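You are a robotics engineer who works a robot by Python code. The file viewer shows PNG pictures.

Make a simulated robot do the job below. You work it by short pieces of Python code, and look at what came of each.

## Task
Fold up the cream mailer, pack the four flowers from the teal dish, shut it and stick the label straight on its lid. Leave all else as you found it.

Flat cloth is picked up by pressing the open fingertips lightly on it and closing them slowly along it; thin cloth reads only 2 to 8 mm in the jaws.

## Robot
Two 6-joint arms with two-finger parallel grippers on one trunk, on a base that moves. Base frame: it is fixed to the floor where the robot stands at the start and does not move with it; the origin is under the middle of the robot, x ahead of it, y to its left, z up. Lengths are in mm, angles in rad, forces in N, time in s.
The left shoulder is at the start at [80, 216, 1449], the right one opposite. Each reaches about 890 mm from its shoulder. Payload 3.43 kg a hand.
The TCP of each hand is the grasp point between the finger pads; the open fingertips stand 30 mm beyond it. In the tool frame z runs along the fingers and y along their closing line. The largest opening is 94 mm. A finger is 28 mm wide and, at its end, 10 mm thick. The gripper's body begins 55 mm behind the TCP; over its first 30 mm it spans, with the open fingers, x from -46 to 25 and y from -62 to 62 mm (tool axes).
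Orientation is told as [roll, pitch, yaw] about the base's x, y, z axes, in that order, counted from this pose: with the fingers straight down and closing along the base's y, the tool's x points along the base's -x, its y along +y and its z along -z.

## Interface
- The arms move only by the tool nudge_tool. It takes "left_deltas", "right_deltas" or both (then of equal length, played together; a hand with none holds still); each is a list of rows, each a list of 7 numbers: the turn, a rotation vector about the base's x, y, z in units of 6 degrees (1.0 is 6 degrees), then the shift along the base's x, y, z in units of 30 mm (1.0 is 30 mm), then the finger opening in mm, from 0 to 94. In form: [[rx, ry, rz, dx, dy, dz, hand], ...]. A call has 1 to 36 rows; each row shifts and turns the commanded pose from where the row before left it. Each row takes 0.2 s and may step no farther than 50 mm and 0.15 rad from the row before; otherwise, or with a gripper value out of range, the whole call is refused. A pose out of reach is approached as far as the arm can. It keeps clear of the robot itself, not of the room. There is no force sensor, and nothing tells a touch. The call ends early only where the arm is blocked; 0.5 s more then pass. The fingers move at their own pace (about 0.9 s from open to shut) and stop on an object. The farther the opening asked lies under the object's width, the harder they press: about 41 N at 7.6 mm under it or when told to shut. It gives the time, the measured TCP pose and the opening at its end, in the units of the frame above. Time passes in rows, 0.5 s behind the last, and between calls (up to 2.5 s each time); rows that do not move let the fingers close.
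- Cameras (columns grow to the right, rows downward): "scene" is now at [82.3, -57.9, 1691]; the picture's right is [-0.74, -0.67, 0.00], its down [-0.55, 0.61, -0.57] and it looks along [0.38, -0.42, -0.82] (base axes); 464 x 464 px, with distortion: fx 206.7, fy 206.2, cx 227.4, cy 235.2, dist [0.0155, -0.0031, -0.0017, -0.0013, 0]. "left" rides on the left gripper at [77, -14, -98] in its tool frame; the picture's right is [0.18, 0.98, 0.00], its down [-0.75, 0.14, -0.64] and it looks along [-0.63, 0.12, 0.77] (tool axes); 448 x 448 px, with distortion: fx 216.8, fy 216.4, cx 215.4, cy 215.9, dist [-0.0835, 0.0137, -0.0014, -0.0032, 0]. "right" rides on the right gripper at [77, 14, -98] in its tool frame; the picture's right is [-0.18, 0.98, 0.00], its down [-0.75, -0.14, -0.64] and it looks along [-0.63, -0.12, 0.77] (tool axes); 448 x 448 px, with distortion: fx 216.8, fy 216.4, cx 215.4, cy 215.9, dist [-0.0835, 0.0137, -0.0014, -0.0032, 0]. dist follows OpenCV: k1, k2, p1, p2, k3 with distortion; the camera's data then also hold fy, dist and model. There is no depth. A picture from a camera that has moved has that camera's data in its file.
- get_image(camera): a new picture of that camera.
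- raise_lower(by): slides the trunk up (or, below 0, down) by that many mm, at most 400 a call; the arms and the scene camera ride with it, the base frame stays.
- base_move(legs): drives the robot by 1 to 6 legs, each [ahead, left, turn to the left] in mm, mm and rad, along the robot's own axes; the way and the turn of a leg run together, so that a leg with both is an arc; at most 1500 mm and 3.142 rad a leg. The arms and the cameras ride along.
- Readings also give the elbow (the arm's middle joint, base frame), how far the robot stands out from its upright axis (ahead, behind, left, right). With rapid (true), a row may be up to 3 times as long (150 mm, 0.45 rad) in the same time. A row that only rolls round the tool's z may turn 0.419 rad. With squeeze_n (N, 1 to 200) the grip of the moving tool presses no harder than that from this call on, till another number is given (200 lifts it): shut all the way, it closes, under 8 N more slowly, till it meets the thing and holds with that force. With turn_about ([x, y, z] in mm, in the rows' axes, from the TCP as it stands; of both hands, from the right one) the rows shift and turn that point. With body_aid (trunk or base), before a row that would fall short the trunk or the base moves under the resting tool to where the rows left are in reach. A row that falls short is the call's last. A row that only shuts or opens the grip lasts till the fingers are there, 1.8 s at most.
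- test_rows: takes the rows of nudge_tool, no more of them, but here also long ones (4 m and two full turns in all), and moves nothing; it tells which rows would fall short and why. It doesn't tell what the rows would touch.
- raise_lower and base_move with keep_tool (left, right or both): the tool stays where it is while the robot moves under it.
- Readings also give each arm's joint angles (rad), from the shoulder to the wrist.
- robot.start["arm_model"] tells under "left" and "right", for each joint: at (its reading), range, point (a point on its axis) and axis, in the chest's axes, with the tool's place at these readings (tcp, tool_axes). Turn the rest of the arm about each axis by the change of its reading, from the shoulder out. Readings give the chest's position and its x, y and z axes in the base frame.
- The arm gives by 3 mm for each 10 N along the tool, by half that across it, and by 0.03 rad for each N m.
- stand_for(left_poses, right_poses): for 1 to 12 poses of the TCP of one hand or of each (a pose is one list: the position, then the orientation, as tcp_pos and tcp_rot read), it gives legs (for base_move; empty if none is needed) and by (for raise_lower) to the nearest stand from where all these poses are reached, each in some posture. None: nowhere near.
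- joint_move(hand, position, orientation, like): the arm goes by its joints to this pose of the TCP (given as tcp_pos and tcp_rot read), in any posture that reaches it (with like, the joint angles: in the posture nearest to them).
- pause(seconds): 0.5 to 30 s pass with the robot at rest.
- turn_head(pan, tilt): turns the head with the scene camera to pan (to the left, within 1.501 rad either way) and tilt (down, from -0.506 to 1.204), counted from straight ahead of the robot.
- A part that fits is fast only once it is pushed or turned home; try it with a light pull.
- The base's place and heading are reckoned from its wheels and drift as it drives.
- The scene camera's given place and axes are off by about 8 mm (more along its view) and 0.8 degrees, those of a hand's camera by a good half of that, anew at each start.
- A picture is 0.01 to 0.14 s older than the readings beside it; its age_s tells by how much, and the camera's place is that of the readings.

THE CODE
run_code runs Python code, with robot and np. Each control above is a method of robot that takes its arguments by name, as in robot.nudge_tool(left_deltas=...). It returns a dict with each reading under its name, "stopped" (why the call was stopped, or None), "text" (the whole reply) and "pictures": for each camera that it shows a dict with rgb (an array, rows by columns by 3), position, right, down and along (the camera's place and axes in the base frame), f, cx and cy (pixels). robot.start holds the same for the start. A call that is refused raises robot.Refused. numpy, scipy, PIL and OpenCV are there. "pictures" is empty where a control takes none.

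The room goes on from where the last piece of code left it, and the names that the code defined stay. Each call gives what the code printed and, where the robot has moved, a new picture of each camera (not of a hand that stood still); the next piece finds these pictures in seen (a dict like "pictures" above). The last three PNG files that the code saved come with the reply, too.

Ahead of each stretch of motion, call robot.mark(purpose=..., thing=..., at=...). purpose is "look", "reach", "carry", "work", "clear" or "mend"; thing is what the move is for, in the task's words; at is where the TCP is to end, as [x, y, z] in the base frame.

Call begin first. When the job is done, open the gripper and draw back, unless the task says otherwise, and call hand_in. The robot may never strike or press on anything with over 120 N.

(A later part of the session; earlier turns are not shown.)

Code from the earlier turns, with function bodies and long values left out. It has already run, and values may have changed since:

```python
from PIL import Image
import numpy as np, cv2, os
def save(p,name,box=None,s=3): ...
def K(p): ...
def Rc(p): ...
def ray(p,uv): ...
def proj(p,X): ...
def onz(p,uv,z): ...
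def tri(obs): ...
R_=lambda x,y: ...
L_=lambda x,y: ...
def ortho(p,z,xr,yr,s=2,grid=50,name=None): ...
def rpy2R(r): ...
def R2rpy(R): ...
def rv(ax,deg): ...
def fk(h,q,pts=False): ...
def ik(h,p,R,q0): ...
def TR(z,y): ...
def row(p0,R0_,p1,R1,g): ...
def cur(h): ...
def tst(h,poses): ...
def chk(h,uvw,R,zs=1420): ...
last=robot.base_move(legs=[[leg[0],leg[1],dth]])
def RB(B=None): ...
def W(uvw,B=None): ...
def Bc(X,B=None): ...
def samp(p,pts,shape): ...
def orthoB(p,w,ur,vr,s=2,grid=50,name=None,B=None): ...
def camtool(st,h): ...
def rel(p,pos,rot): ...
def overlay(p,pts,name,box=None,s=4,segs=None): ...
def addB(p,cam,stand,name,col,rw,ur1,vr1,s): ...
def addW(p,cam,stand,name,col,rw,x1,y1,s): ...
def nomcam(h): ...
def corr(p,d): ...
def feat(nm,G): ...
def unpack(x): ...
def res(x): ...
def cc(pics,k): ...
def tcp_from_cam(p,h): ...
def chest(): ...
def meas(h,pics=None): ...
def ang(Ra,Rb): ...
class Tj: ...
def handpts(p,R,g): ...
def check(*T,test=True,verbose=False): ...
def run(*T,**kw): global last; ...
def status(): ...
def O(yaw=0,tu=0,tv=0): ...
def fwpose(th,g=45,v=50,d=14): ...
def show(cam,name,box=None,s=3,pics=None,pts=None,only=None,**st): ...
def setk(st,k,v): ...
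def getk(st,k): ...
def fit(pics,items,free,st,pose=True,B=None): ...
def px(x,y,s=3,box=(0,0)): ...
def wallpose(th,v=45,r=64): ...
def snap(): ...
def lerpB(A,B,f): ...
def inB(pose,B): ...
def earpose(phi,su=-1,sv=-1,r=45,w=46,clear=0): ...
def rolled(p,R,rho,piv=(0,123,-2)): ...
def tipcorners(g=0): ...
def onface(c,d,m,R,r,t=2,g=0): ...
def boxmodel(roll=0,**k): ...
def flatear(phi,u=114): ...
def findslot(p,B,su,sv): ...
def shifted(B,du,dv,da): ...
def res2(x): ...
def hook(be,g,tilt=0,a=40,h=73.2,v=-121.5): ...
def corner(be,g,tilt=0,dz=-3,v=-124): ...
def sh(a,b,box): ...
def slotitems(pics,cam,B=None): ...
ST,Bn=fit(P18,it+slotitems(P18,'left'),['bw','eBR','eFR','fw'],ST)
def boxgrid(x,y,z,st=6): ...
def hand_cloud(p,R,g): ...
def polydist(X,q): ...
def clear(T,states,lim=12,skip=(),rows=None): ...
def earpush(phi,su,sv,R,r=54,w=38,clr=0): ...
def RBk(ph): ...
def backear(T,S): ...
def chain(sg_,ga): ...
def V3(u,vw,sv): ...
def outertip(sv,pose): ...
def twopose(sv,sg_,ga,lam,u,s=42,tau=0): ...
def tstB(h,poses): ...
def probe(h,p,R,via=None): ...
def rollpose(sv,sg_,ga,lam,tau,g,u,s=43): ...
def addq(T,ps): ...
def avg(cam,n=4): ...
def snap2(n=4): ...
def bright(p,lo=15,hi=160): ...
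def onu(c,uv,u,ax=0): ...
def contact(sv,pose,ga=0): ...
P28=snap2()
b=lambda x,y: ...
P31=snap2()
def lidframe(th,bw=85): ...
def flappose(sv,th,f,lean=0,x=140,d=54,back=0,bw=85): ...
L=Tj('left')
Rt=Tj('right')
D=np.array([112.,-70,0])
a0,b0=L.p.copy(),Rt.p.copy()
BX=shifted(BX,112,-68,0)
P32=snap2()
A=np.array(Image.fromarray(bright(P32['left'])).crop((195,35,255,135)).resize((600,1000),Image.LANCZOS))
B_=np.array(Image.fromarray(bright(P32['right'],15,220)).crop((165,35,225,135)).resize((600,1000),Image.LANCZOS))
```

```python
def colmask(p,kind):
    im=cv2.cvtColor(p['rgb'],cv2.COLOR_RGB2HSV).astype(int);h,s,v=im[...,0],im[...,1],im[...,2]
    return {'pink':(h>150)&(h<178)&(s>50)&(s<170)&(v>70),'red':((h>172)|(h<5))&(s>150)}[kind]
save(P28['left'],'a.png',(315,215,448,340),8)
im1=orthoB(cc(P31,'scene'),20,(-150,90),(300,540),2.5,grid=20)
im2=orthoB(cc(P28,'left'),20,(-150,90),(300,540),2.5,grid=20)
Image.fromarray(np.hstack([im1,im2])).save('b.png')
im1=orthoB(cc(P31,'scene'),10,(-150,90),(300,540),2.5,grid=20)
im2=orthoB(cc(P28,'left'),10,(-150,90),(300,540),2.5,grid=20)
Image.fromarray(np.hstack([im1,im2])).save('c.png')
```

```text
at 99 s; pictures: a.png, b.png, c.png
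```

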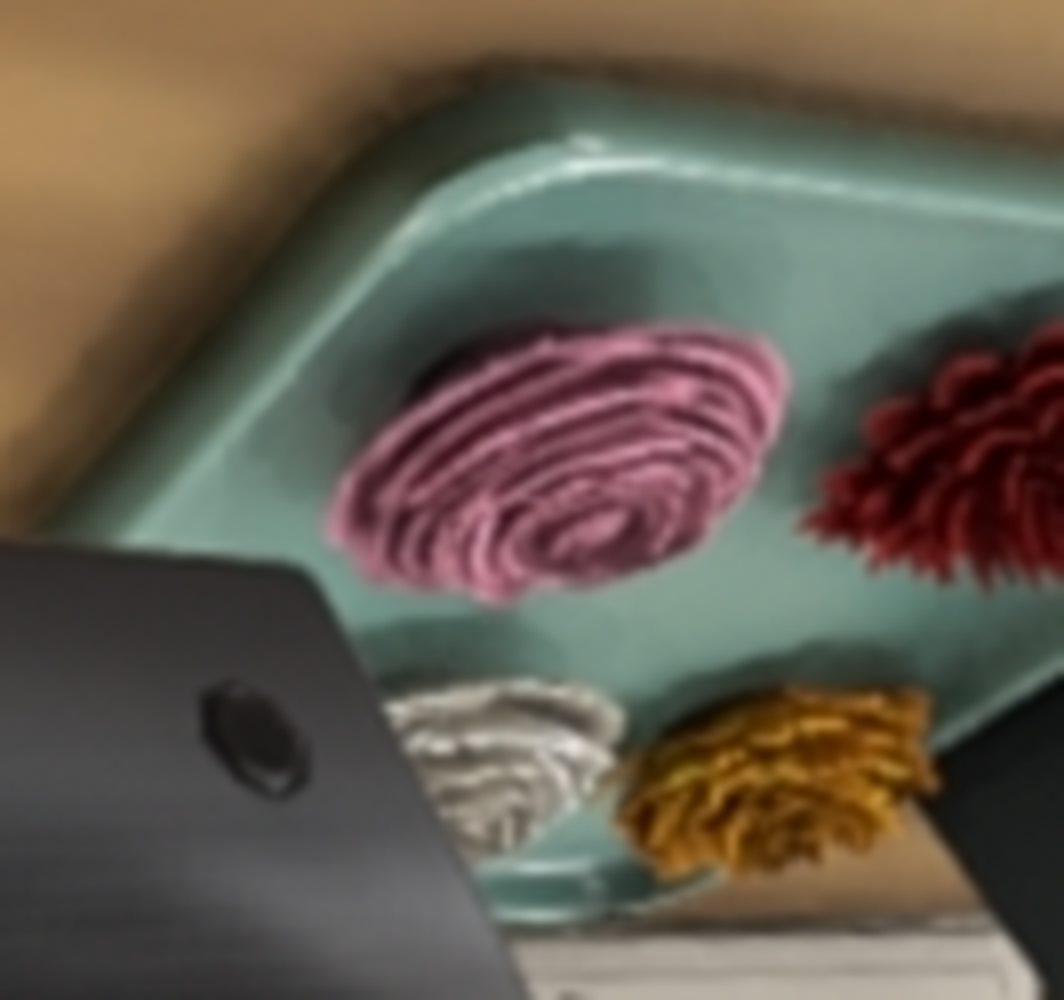

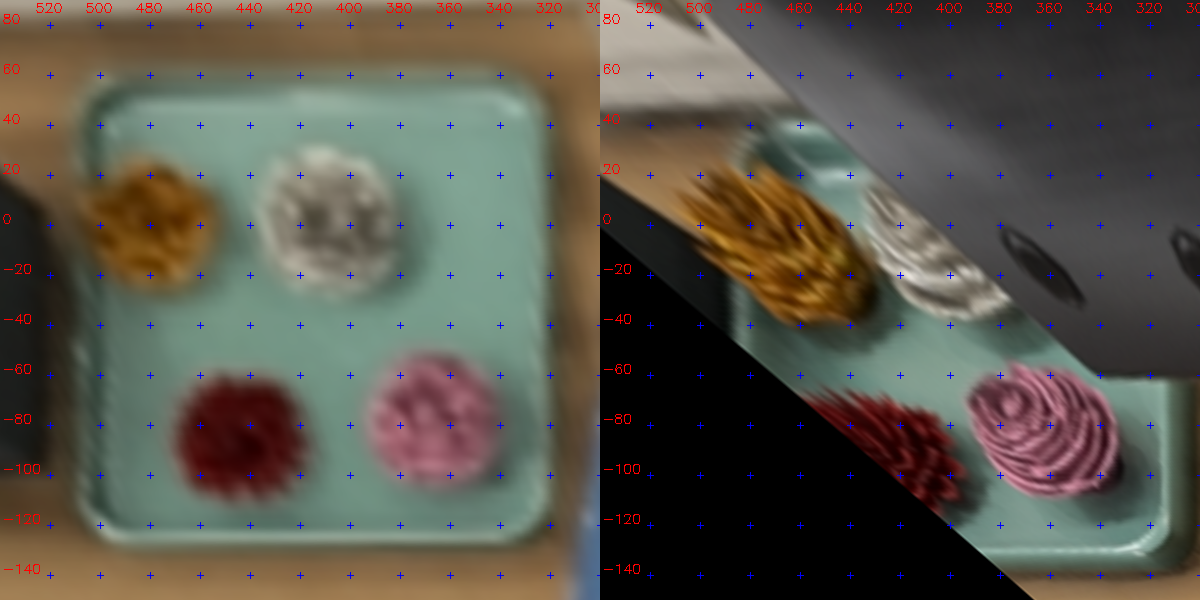

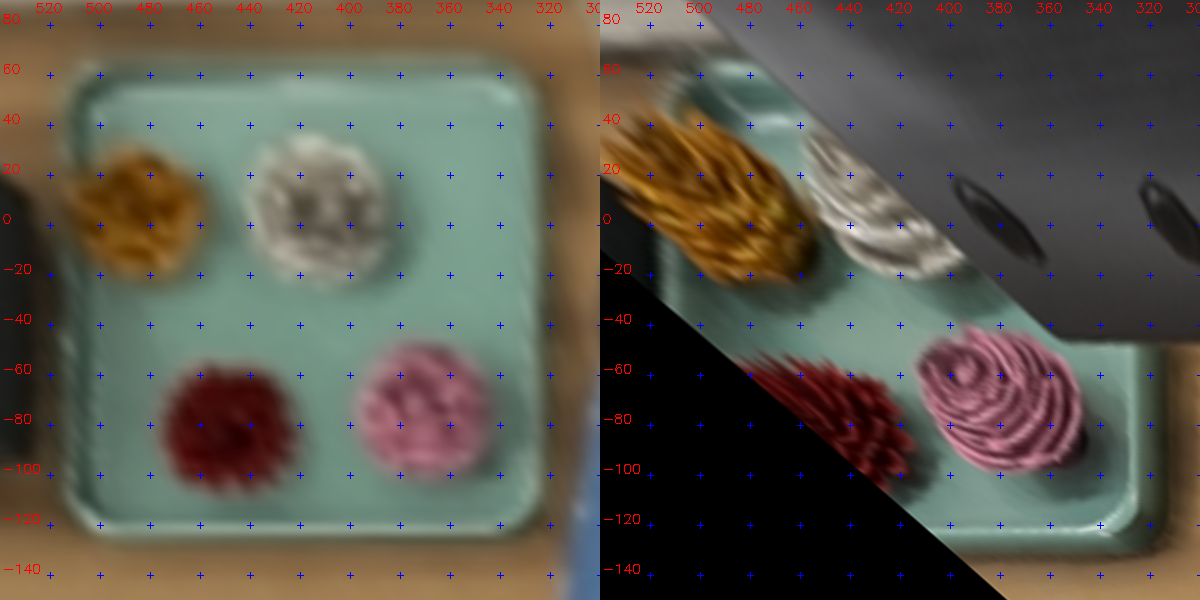

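```python
L=Tj('left');Rt=Tj('right');print(L.p,Rt.p)
for T,sv in((L,1),(Rt,-1)):
    u=T.p[0]
    T.add(np.array([u,sv*121.,118.5]),None,0).add(np.array([u,sv*121.5,115.]),None,0).add(np.array([u,sv*121.5,109.]),None,0).add(np.array([u,sv*121.5,102.5]),None,0)
robot.mark(purpose='work',thing='tops of both side walls of the cream mailer, pressed home',at=W([-5,121.5,109]).tolist())
r=run(L,Rt)
P33=snap2()
A=np.array(Image.fromarray(bright(P33['left'])).crop((195,35,255,135)).resize((600,1000),Image.LANCZOS))
B_=np.array(Image.fromarray(bright(P33['right'],15,220)).crop((160,35,220,135)).resize((600,1000),Image.LANCZOS))
Image.fromarray(np.hstack([B_,A])).save('b.png')
```

```text
[ -5.5 118.5 120. ] [  -1.5 -120.5  120. ]
t 99.6 chest z 1448.8
left at [ -7.4 122.4 109. ] dev [-1.9  0.9  6.5] rot dev [-0.002 -0.009 -0.001] open 0.0
right at [  -1.5 -120.1  108.7] dev [0.  1.4 6.2] rot dev [ 0.002 -0.003  0.001] open 0.0
at 100 s; pictures: scene, right, left, b.png
```

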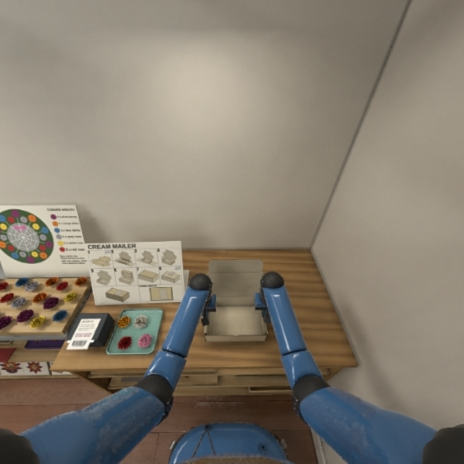

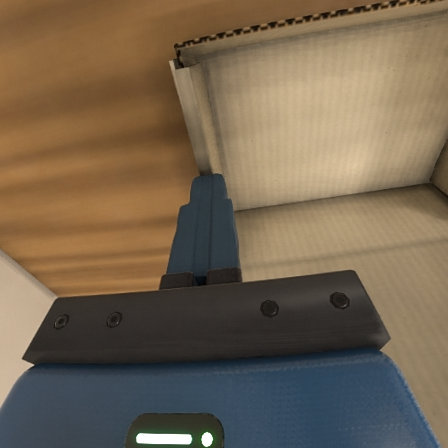

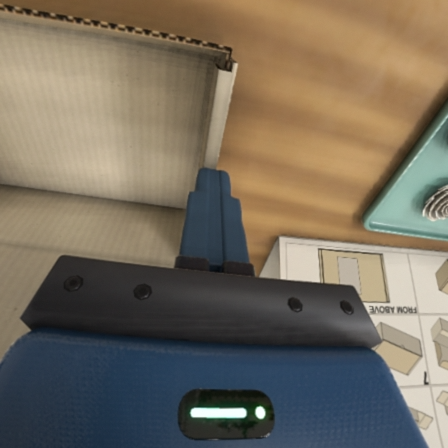

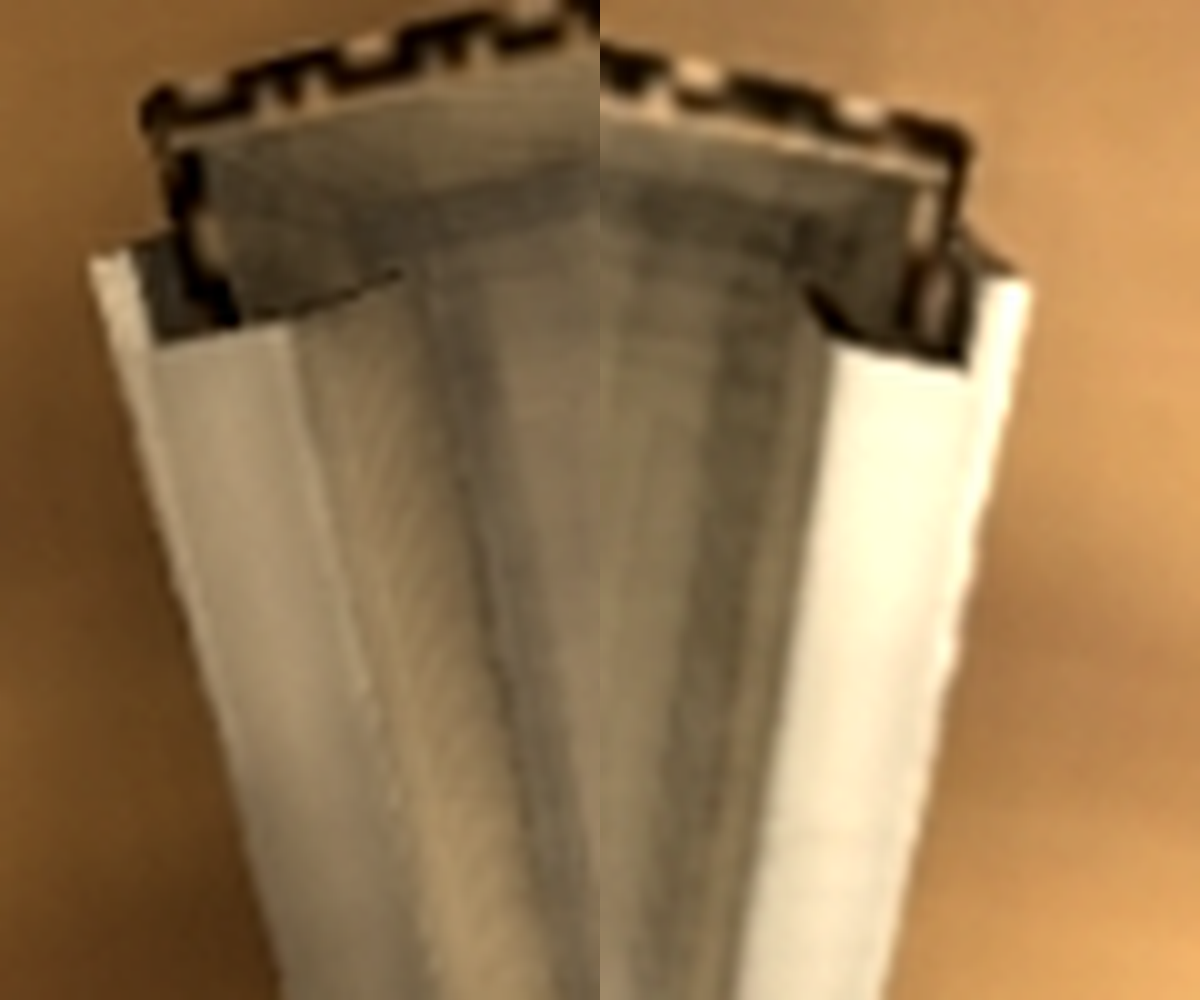

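```python
L=Tj('left');Rt=Tj('right')
L.add(np.array([-5.5,122,116]),None,0)
L.via([([-8,150,140],O(-8),40),([-6,300,150],O(-48),66),([0,440,125],O(-84),66),([0,478,92],O(-90),66)],v=42,w=.145)
Rt.add(np.array([-1.5,-122,116]),None,0)
pw,Rw=flappose(-1,95,0,5,back=55);print(pw)
Rt.via([([-3,-135,150],O(8),0),([10,-160,235],O(50,2),30),([50,-167,275],O(80,1),30),(pw,Rw,30)],v=36,w=.145)
check(L,Rt);clear(L,ST,lim=20);clear(Rt,ST,lim=20)
robot.mark(purpose='reach',thing='gold flower in the teal dish',at=W(L.p).tolist())
```

```text
[ 102.775 -171.794  271.753]
rows 13
left ik err 0.0 maxdq 0.20 q6 -1.84..-1.57 q7 -2.06..0.27 elbow min 1.13 step 41 0.137  minv(wrist/elbow) 121 low 62.0
right ik err 23.8 maxdq 0.29 q6 -2.01..-1.69 q7 -1.53..0.15 elbow min 1.27 step 38 0.135  minv(wrist/elbow) -190 low 72.5
hand gap 119 at row 0
right hand would fall short: row 7, 8, 9, 10 (row 7: joint 5 at its end (1 is at the shoulder); short by 15.0 mm and 0.14 rad; the last pose is in reach with the trunk moved by 50.0 mm; with body_aid the robot looks for a place from which the rows are in reach)
0 [ -6. 121. 102.] f-eFL 4, f-eBL 8, f-oL 1, f-iL 0
1 [ -6. 122. 116.] f-eFL 16, f-eBL 20, f-oL 9, f-iL 8
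0 [  -1. -121.  102.] f-eFR 5, f-eBR 6, f-oR 2, f-iR 0
1 [  -2. -122.  116.] f-eFR 18, f-eBR 18, f-oR 9, f-iR 8
at 100 s; pictures: scene
```

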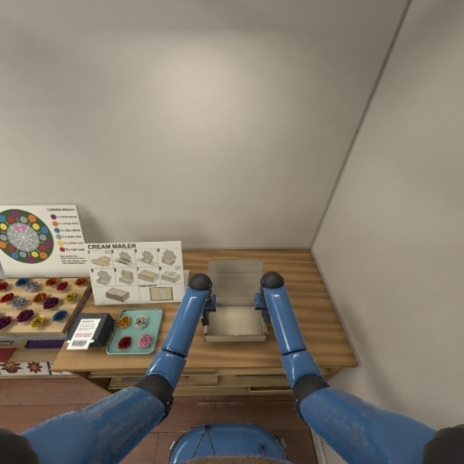

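```python
def qof(h,p,R,dz=0,dx=0,q0=None):
    cp,cR=chest();cp=cp+[0,0,dz]+cR[:,0]*dx
    q,e=ik(h,cR.T@(W(p)-cp),cR.T@RB()@R,last[h+'_joint angles'] if q0 is None else q0);PP=fk(h,q,True)[2]
    return q,e,PP
for dz in(0,55):
  for lean in(0,6,12):
    for h,sv in(('left',1),('right',-1)):
        out=[];q=None
        for th,f,bk in((92,0,45),(92,0,0),(90,45,0),(88,92,0),(65,92,0),(42,92,0),(42,92,40)):
            q,e,PP=qof(h,*flappose(sv,th,f,lean,back=bk),dz=dz,q0=q);out.append('%.2f/%.2f(%.0f)'%(q[5],q[3],e))
        print(dz,lean,h,' '.join(out),'elbow',PP[3].round(),'wrist',PP[5].round())
```

```text
0 0 left -2.01/1.34(1) -1.89/1.26(0) -1.95/1.49(0) -1.94/1.57(0) -1.53/1.90(0) -0.92/1.86(0) -1.01/2.01(0) elbow [  18.  255. -357.] wrist [ 288.   83. -352.]
0 0 right -2.01/1.38(5) -1.91/1.30(0) -1.97/1.54(0) -1.96/1.63(0) -1.52/1.96(0) -0.84/1.92(0) -0.91/2.06(0) elbow [ -13. -250. -350.] wrist [ 286. -139. -352.]
0 6 left -2.00/1.35(0) -1.88/1.27(0) -1.89/1.57(0) -1.87/1.65(0) -1.42/1.93(0) -0.81/1.83(0) -0.89/1.97(0) elbow [   9.  265. -354.] wrist [ 272.   83. -372.]
0 6 right -2.01/1.38(4) -1.91/1.30(0) -1.91/1.60(0) -1.89/1.71(0) -1.40/1.98(0) -0.70/1.89(0) -0.76/2.02(0) elbow [ -25. -258. -346.] wrist [ 270. -138. -372.]
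0 12 left -1.99/1.36(0) -1.87/1.28(0) -1.83/1.63(0) -1.79/1.72(0) -1.29/1.94(0) -0.71/1.79(0) -0.80/1.92(0) elbow [   4.  273. -352.] wrist [ 258.   82. -393.]
0 12 right -2.01/1.37(1) -1.90/1.29(0) -1.85/1.66(0) -1.80/1.78(0) -1.26/2.00(0) -0.57/1.85(0) -0.64/1.97(0) elbow [ -32. -266. -343.] wrist [ 256. -137. -393.]
55 0 left -1.86/1.23(0) -1.73/1.12(0) -1.80/1.37(0) -1.79/1.44(0) -1.37/1.76(0) -0.77/1.67(0) -0.86/1.83(0) elbow [  21.  253. -357.] wrist [ 288.   83. -407.]
55 0 right -1.88/1.27(0) -1.75/1.16(0) -1.81/1.41(0) -1.81/1.51(0) -1.35/1.81(0) -0.68/1.72(0) -0.75/1.88(0) elbow [  -9. -249. -352.] wrist [ 286. -139. -407.]
55 6 left -1.85/1.24(0) -1.72/1.13(0) -1.74/1.44(0) -1.71/1.53(0) -1.25/1.78(0) -0.67/1.63(0) -0.76/1.78(0) elbow [  15.  260. -356.] wrist [ 272.   83. -427.]
55 6 right -1.88/1.27(0) -1.75/1.16(0) -1.76/1.48(0) -1.72/1.59(0) -1.23/1.83(0) -0.55/1.69(0) -0.62/1.83(0) elbow [ -17. -255. -349.] wrist [ 270. -138. -427.]
55 12 left -1.84/1.24(0) -1.71/1.13(0) -1.67/1.51(0) -1.62/1.60(0) -1.13/1.79(0) -0.60/1.58(0) -0.69/1.72(0) elbow [  13.  266. -354.] wrist [ 257.   82. -448.]
55 12 right -1.87/1.26(0) -1.74/1.15(0) -1.69/1.54(0) -1.63/1.65(0) -1.09/1.84(0) -0.45/1.64(0) -0.52/1.77(0) elbow [ -21. -261. -347.] wrist [ 256. -137. -448.]
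at 100 s; pictures: none, as the robot has not moved
```

```python
Rt=Tj('right')
Rt.add(np.array([-1.5,-122,116]),None,0)
pw,Rw=flappose(-1,93,0,6,x=148,d=108);print(pw)
Rt.via([([-2,-140,138],O(8),0),([18,-190,165],O(42,3),30),([60,-218,200],O(74,2,3),30),(pw,Rw,30)],v=36,w=.145)
check(L,Rt);clear(Rt,ST,lim=20)
t=robot.test_rows(left_deltas=L.rows(),right_deltas=Rt.rows())['text']
if 'every row' in t:
    robot.mark(purpose='reach',thing='gold flower in the teal dish',at=W(L.p).tolist())
    r=run(L,Rt);P34=snap2()
    save(P34['left'],'a.png',None,2.4);show('right','b.png',None,2.3,pics=P34,**ST)
    orthoB(cc(P34,'left'),16,(-150,90),(300,540),4,grid=20,name='c.png')
```

```text
[  93.544 -221.     225.5  ]
rows 13
left ik err 0.0 maxdq 0.20 q6 -1.84..-1.57 q7 -2.06..0.27 elbow min 1.13 step 41 0.137  minv(wrist/elbow) 121 low 62.0
right ik err 0.0 maxdq 0.19 q6 -1.93..-1.69 q7 -1.63..0.15 elbow min 1.27 step 29 0.144  minv(wrist/elbow) -242 low 72.5
hand gap 119 at row 0
every row is in reach
0 [  -1. -121.  102.] f-eFR 5, f-eBR 6, f-oR 2, f-iR 0
1 [  -2. -122.  116.] f-eFR 18, f-eBR 18, f-oR 9, f-iR 8
t 102.8 chest z 1448.9
left at [ -1.4 478.7  90. ] dev [-1.4  0.7 -2. ] rot dev [-0.004  0.003  0.003] open 66.0
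right at [  94.2 -219.7  225.9] dev [0.6 1.3 0.4] rot dev [-0.003  0.     0.001] open 30.0
at 103 s; pictures: scene, right, left, a.png, b.png, c.png
```

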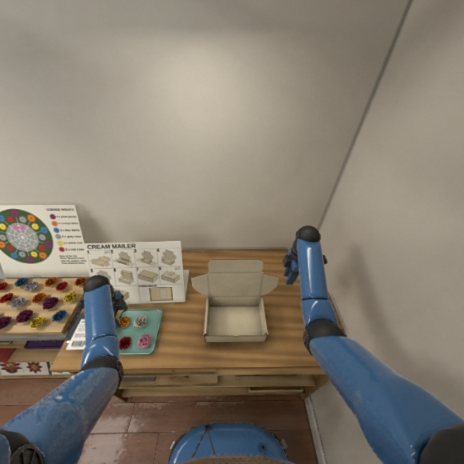

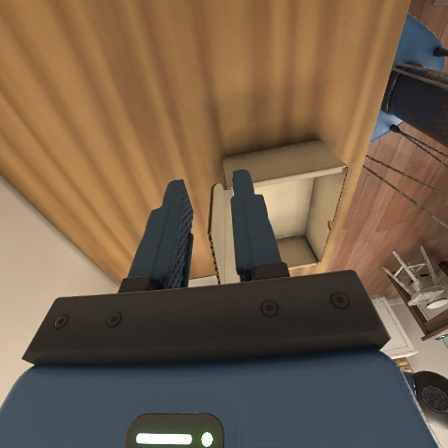

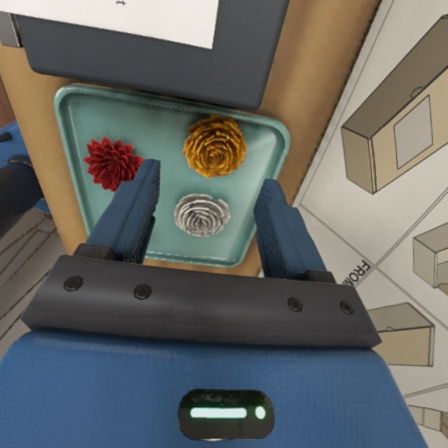

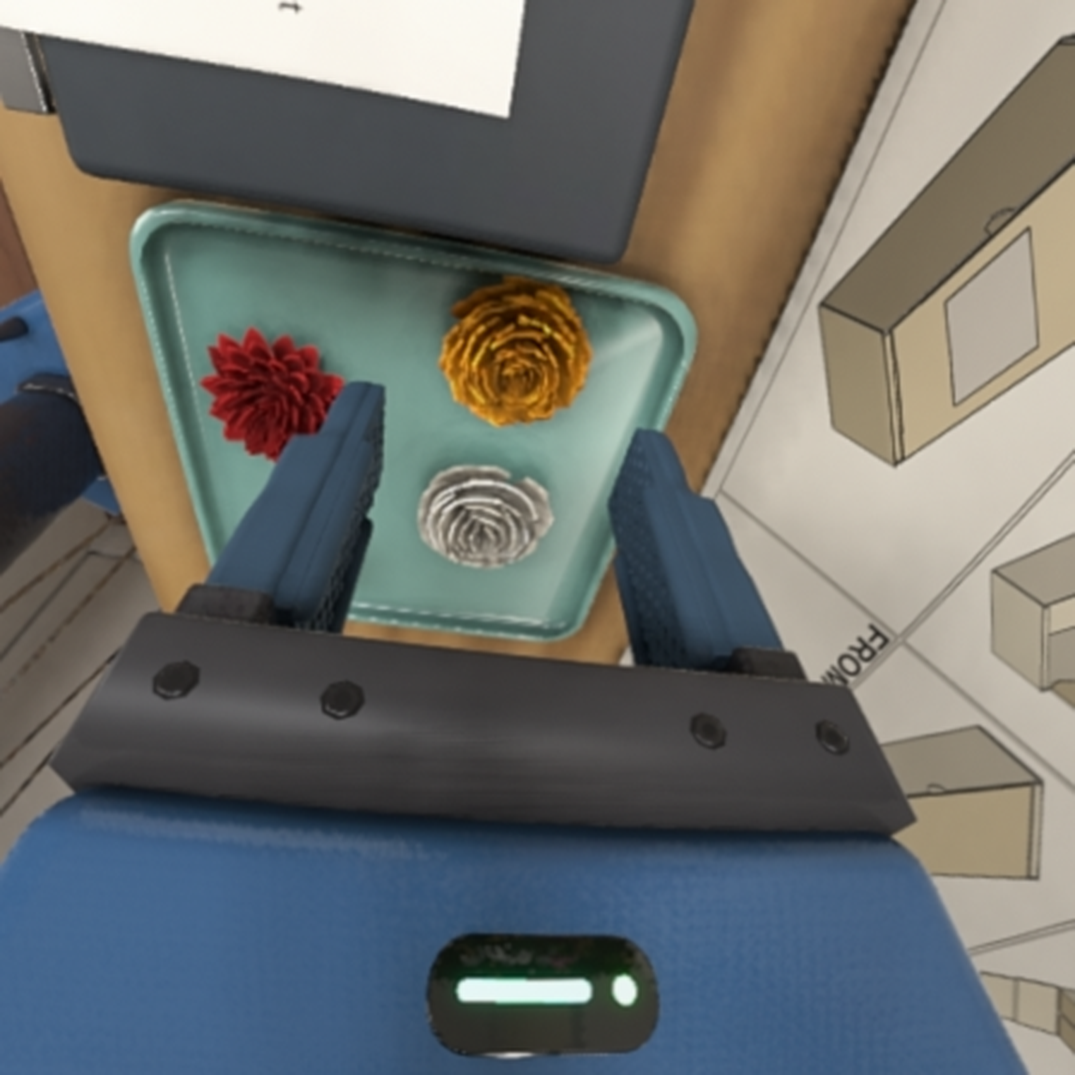

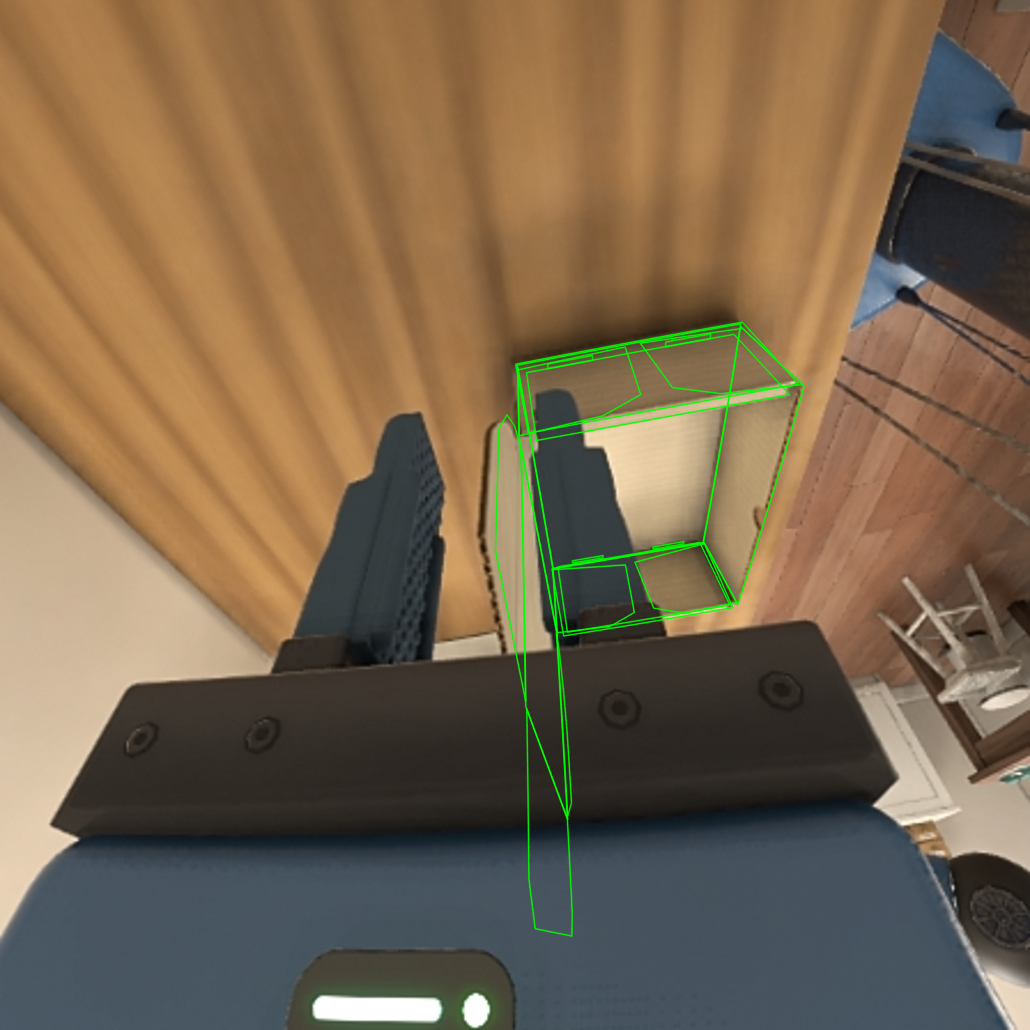

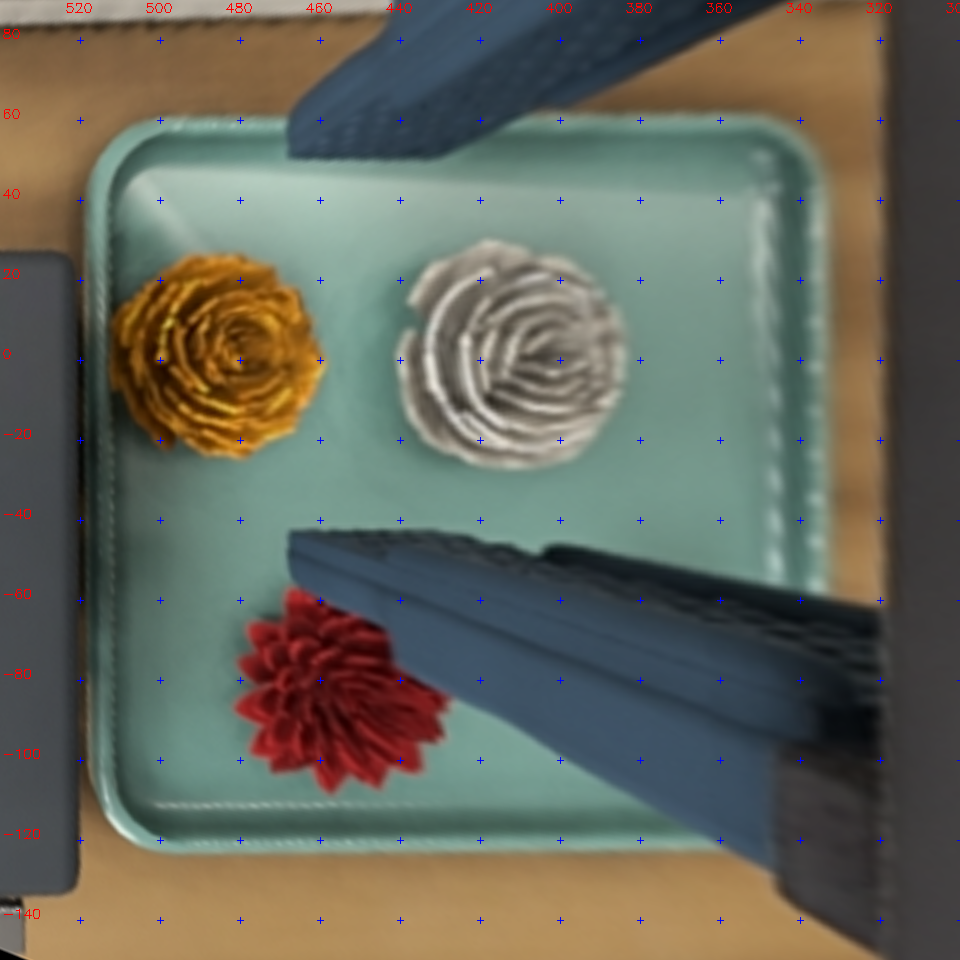

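```python
L=Tj('left')
L.add(np.array([2,483.5,68.]),None,66).add(np.array([2.5,485,48.]),None,66).add(np.array([2.5,485,38.5]),None,66).wait(1,0)
robot.mark(purpose='reach',thing='gold flower in the teal dish',at=W(L.p).tolist())
r=run(L,squeeze_n=10)
P35=snap2(2);save(P35['left'],'a.png',(100,60,340,300),4)
```

```text
t 105.3 chest z 1448.9
left at [  0.6 486.6  37.3] dev [-1.9  1.6 -1.2] rot dev [-0.004 -0.001  0.004] open 49.6
right at [  94.2 -219.5  225.4] dev [ 0.6  1.5 -0.1] rot dev [-0.003  0.     0.001] open 30.0
at 105 s; pictures: scene, left, a.png
```

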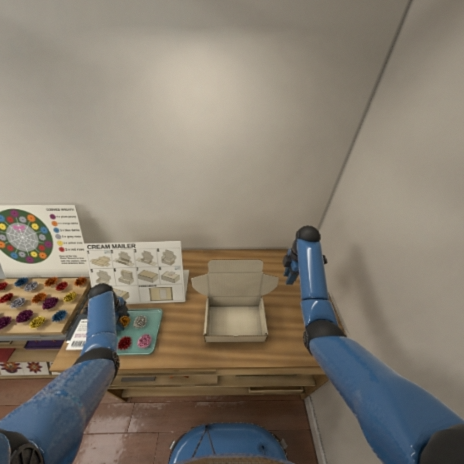

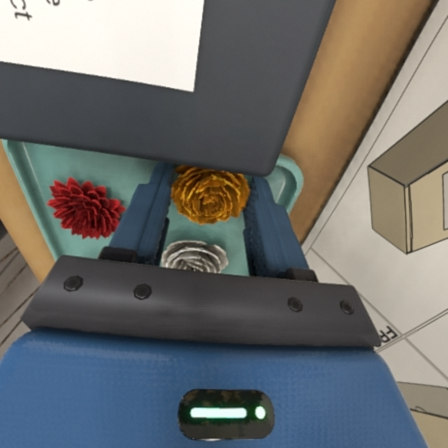

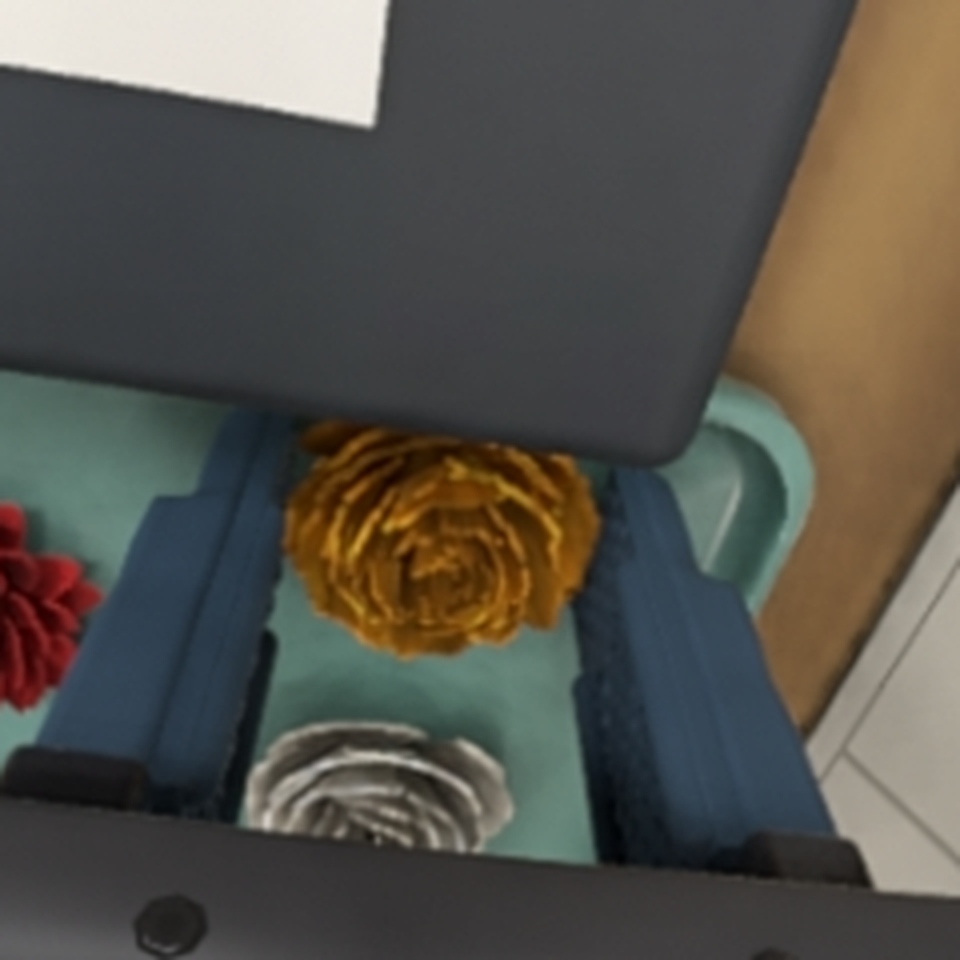

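```python
def carry(dst,yaw0,w=36.5):
    L=Tj('left');p=L.p.copy();u,v=dst
    L.add(p+[0,0,10]).add(p+[0,-3,34])
    um=min(max(p[0],-30),0)
    L.via([([(p[0]+um)/2,p[1]-45,112],O(yaw0*.88)),([um,200,148],O(yaw0*.45)),([(um+u)/2,max(v+35,60),142],O(yaw0*.12)),([u,v+6,100],O(0)),([u,v,58],O(0),None,34)],v=46,w=.145)
    L.add(np.array([u,v,w+6])).add(np.array([u,v,w]))
    return L
def heldclear(T,rad=30,low=36):
    m=1e9
    for p,R,g in T.L:
        a=np.linspace(0,6.28,24);X=p+np.c_[rad*np.cos(a),rad*np.sin(a),np.full(24,-low)];X=np.vstack([X,X+[0,0,25]])
        m=min(m,min(polydist(X,Bc(q)) for k,q in boxmodel(**ST).items() if k in('oL','iL','fw','bw','dL','lid','iR')))
    return m
L=carry((25,-42),-90);check(L);clear(L,ST,lim=15,skip=('base',));print(heldclear(L))
robot.mark(purpose='carry',thing='gold flower into the cream mailer',at=W(L.p).tolist())
r=run(L)
P36=snap2(2);save(P36['left'],'a.png',None,2)
```

```text
rows 19
left ik err 0.0 maxdq 0.22 q6 -1.84..-1.16 q7 -2.07..0.55 elbow min 0.42 step 48 0.132  minv(wrist/elbow) -42 low 6.5
hand gap 95 at row 17
every row is in reach
24.00520776831557
t 109.4 chest z 1448.5
left at [ 24.8 -42.1  35.4] dev [-0.2 -0.1 -1.1] rot dev [-0.001  0.001 -0.001] open 49.6
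right at [  94.6 -219.8  225.1] dev [ 1.   1.2 -0.4] rot dev [-0.003  0.     0.001] open 30.0
at 109 s; pictures: scene, left, a.png
```

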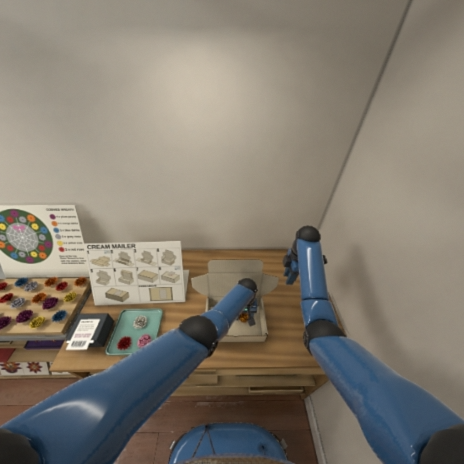

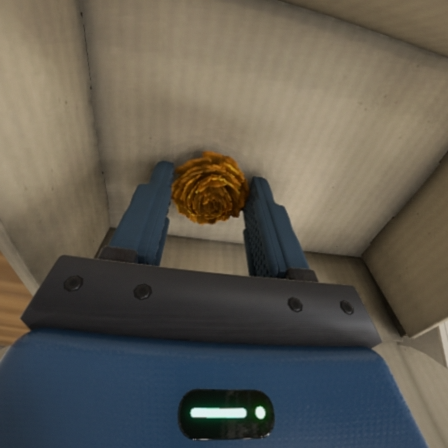

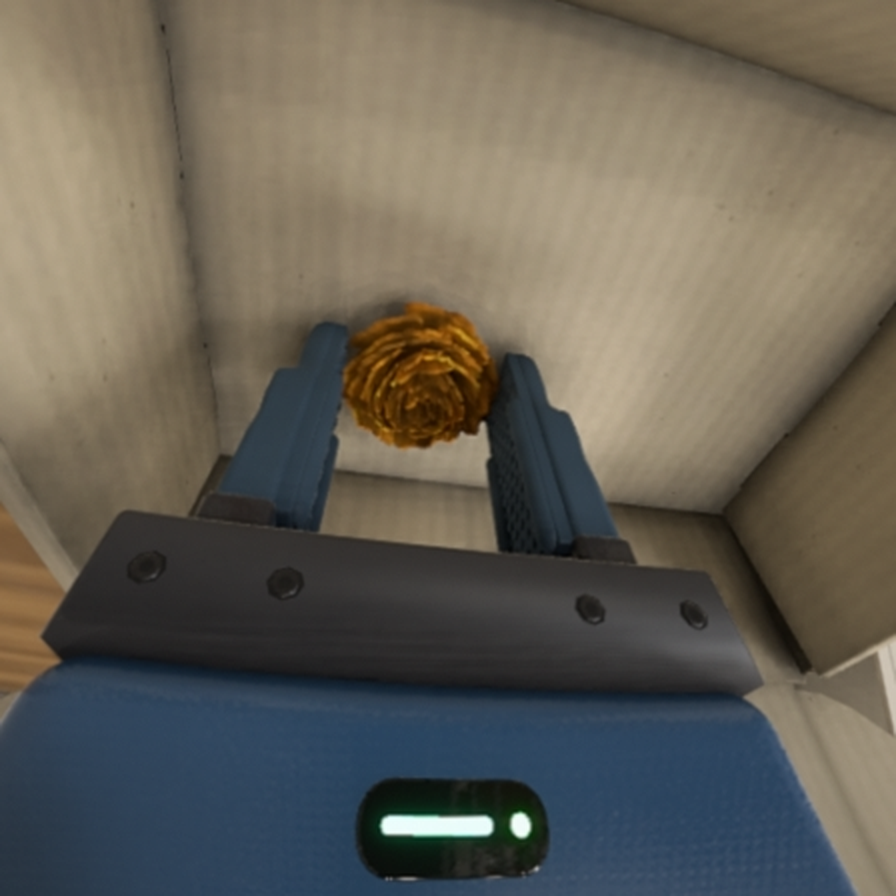

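```python
def fetch(src,yaw,g,w=38.5,grel=66):
    L=Tj('left');p=L.p.copy();u,v=src
    L.wait(1,grel)
    n0=len(L)
    L.add(p+[0,0,14]).add(p+[0,2,46])
    um=min(max(u,-30),0)
    L.via([([(p[0]+um)/2,p[1]+32,122],O(yaw*.06)),([um,max(150,p[1]+110),136],O(yaw*.45),g),([u,v-45,108],O(yaw*.93)),([u,v-2,72],O(yaw))],v=46,w=.145)
    L.add(np.array([u,v,w+12])).add(np.array([u,v,w]))
    return L
L=fetch((3,411),0,72);L.wait(1,0)
check(L);clear(L,ST,lim=15,skip=('base',))
robot.mark(purpose='reach',thing='white flower in the teal dish',at=W(L.p).tolist())
r=run(L)
P37=snap2(2);save(P37['left'],'a.png',None,2.4);save(P37['scene'],'b.png',(60,240,300,370),4.5)
```

```text
rows 17
left ik err 0.0 maxdq 0.31 q6 -1.80..-1.17 q7 -0.36..0.55 elbow min 0.44 step 48 0.000  minv(wrist/elbow) -42 low 6.5
hand gap 94 at row 3
every row is in reach
t 115.6 chest z 1448.5
left at [  2.5 411.9  37.9] dev [-0.5  0.9 -0.6] rot dev [0. 0. 0.] open 51.0
right at [  94.4 -219.4  225.3] dev [ 0.8  1.6 -0.2] rot dev [-0.003  0.     0.001] open 30.0
at 116 s; pictures: scene, left, a.png, b.png
```

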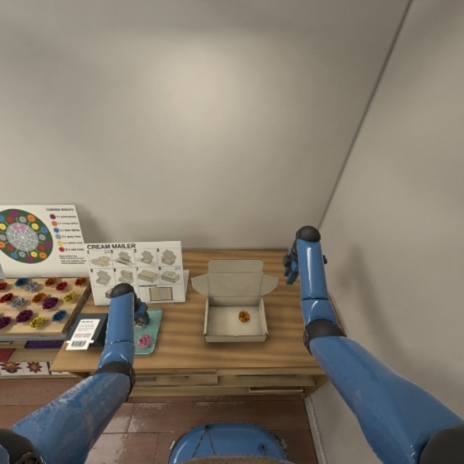

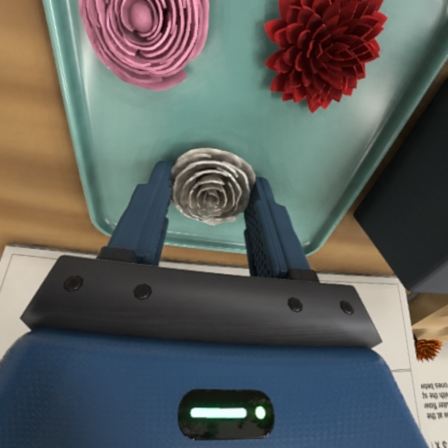

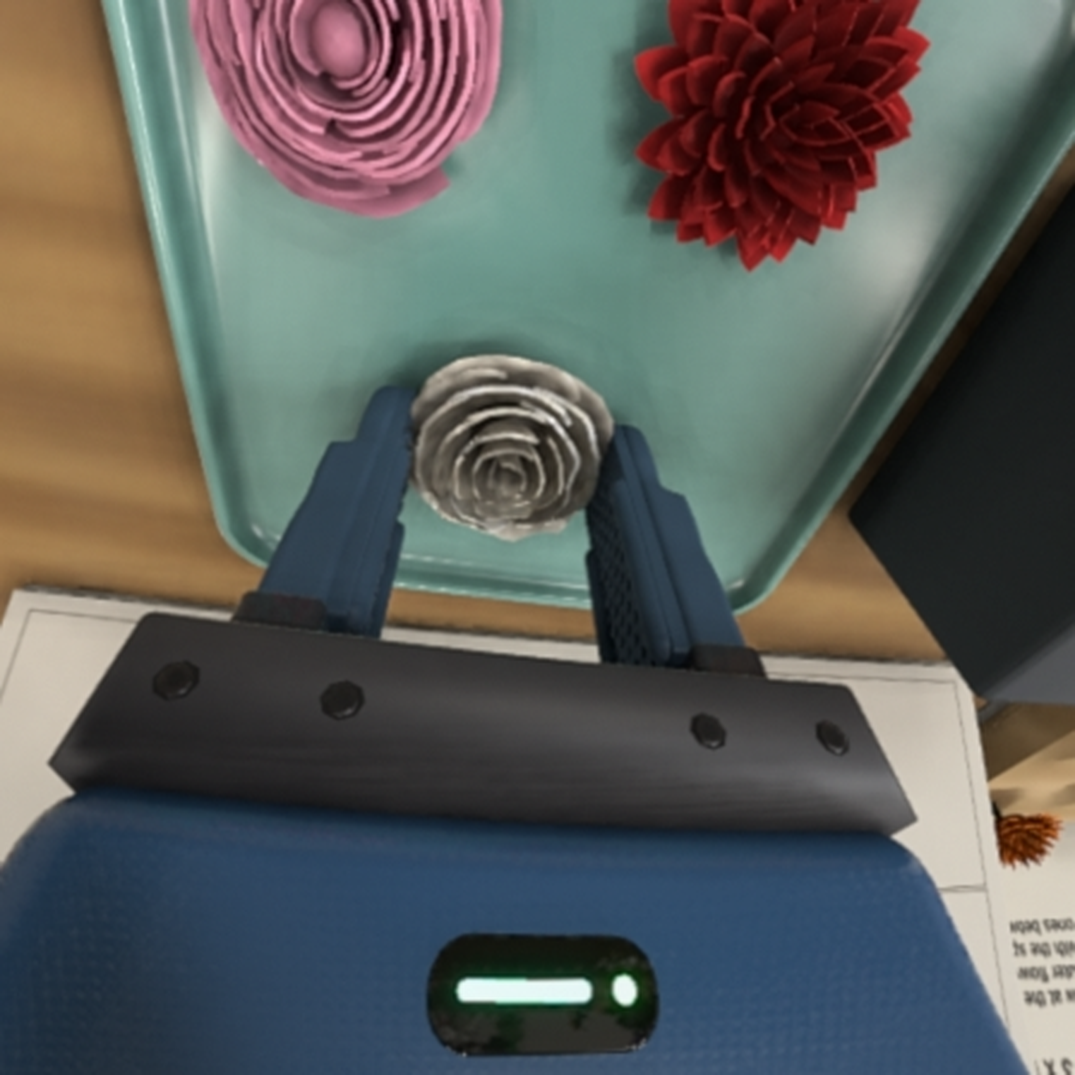

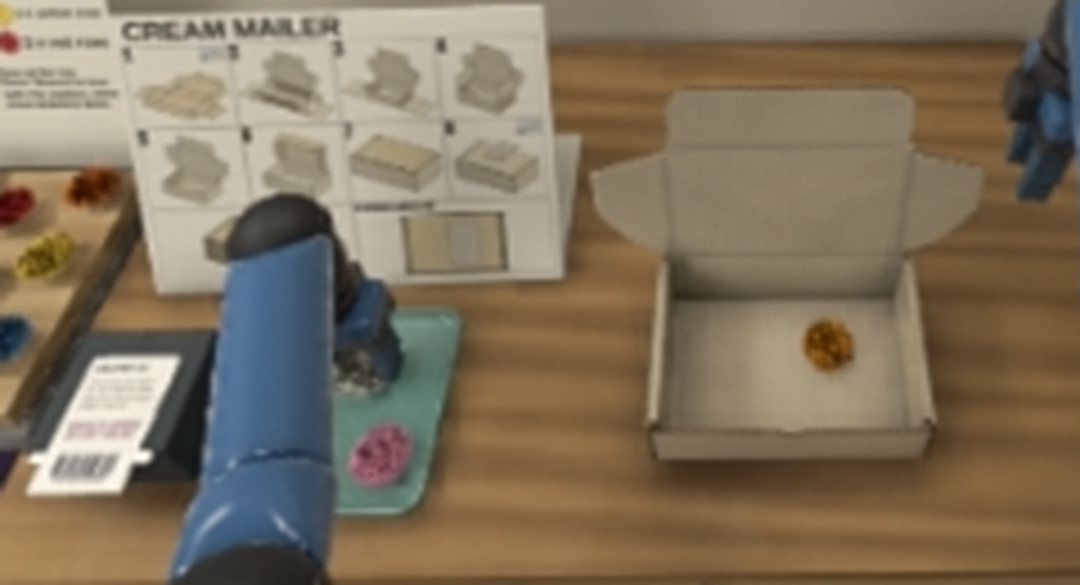

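```python
orthoB(cc(P37,'left'),16,(-150,30),(300,540),4,grid=20,name='c.png')
def carry(dst,yaw0,w=37):
    L=Tj('left');p=L.p.copy();u,v=dst
    L.add(p+[0,0,10]).add(p+[0,-3,34])
    um=min(max(p[0],-35),0)
    wp=[([(p[0]+um)/2,p[1]-45,112],O(yaw0*.85)),([um,200,146],O(yaw0*.42))]
    if v<0: wp.append(([(um+u)/2,50,140],O(yaw0*.1)))
    else: wp.append(([(um+u)/2,92,140],O(yaw0*.12)))
    L.via(wp+[([u,v+6,104],O(0)),([u,v,60],O(0),None,34)],v=46,w=.145)
    L.add(np.array([u,v,w+6])).add(np.array([u,v,w]))
    return L
L=carry((25,40),0);check(L);clear(L,ST,lim=15,skip=('base',));hc=heldclear(L);print(hc)
if hc>12:
    robot.mark(purpose='carry',thing='white flower into the cream mailer',at=W(L.p).tolist())
    r=run(L)
    P38=snap2(2);save(P38['left'],'a.png',None,2)
```

```text
rows 14
left ik err 0.0 maxdq 0.18 q6 -1.83..-1.36 q7 -0.36..0.41 elbow min 0.85 step 48 0.000  minv(wrist/elbow) 40 low 7.0
hand gap 175 at row 12
every row is in reach
24.020824298928634
t 118.8 chest z 1448.5
left at [23.6 40.5 36.2] dev [-1.4  0.5 -0.8] rot dev [0. 0. 0.] open 51.0
right at [  94.6 -219.6  225.1] dev [ 1.1  1.4 -0.4] rot dev [-0.003  0.     0.001] open 30.0
at 119 s; pictures: scene, left, c.png, a.png
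```

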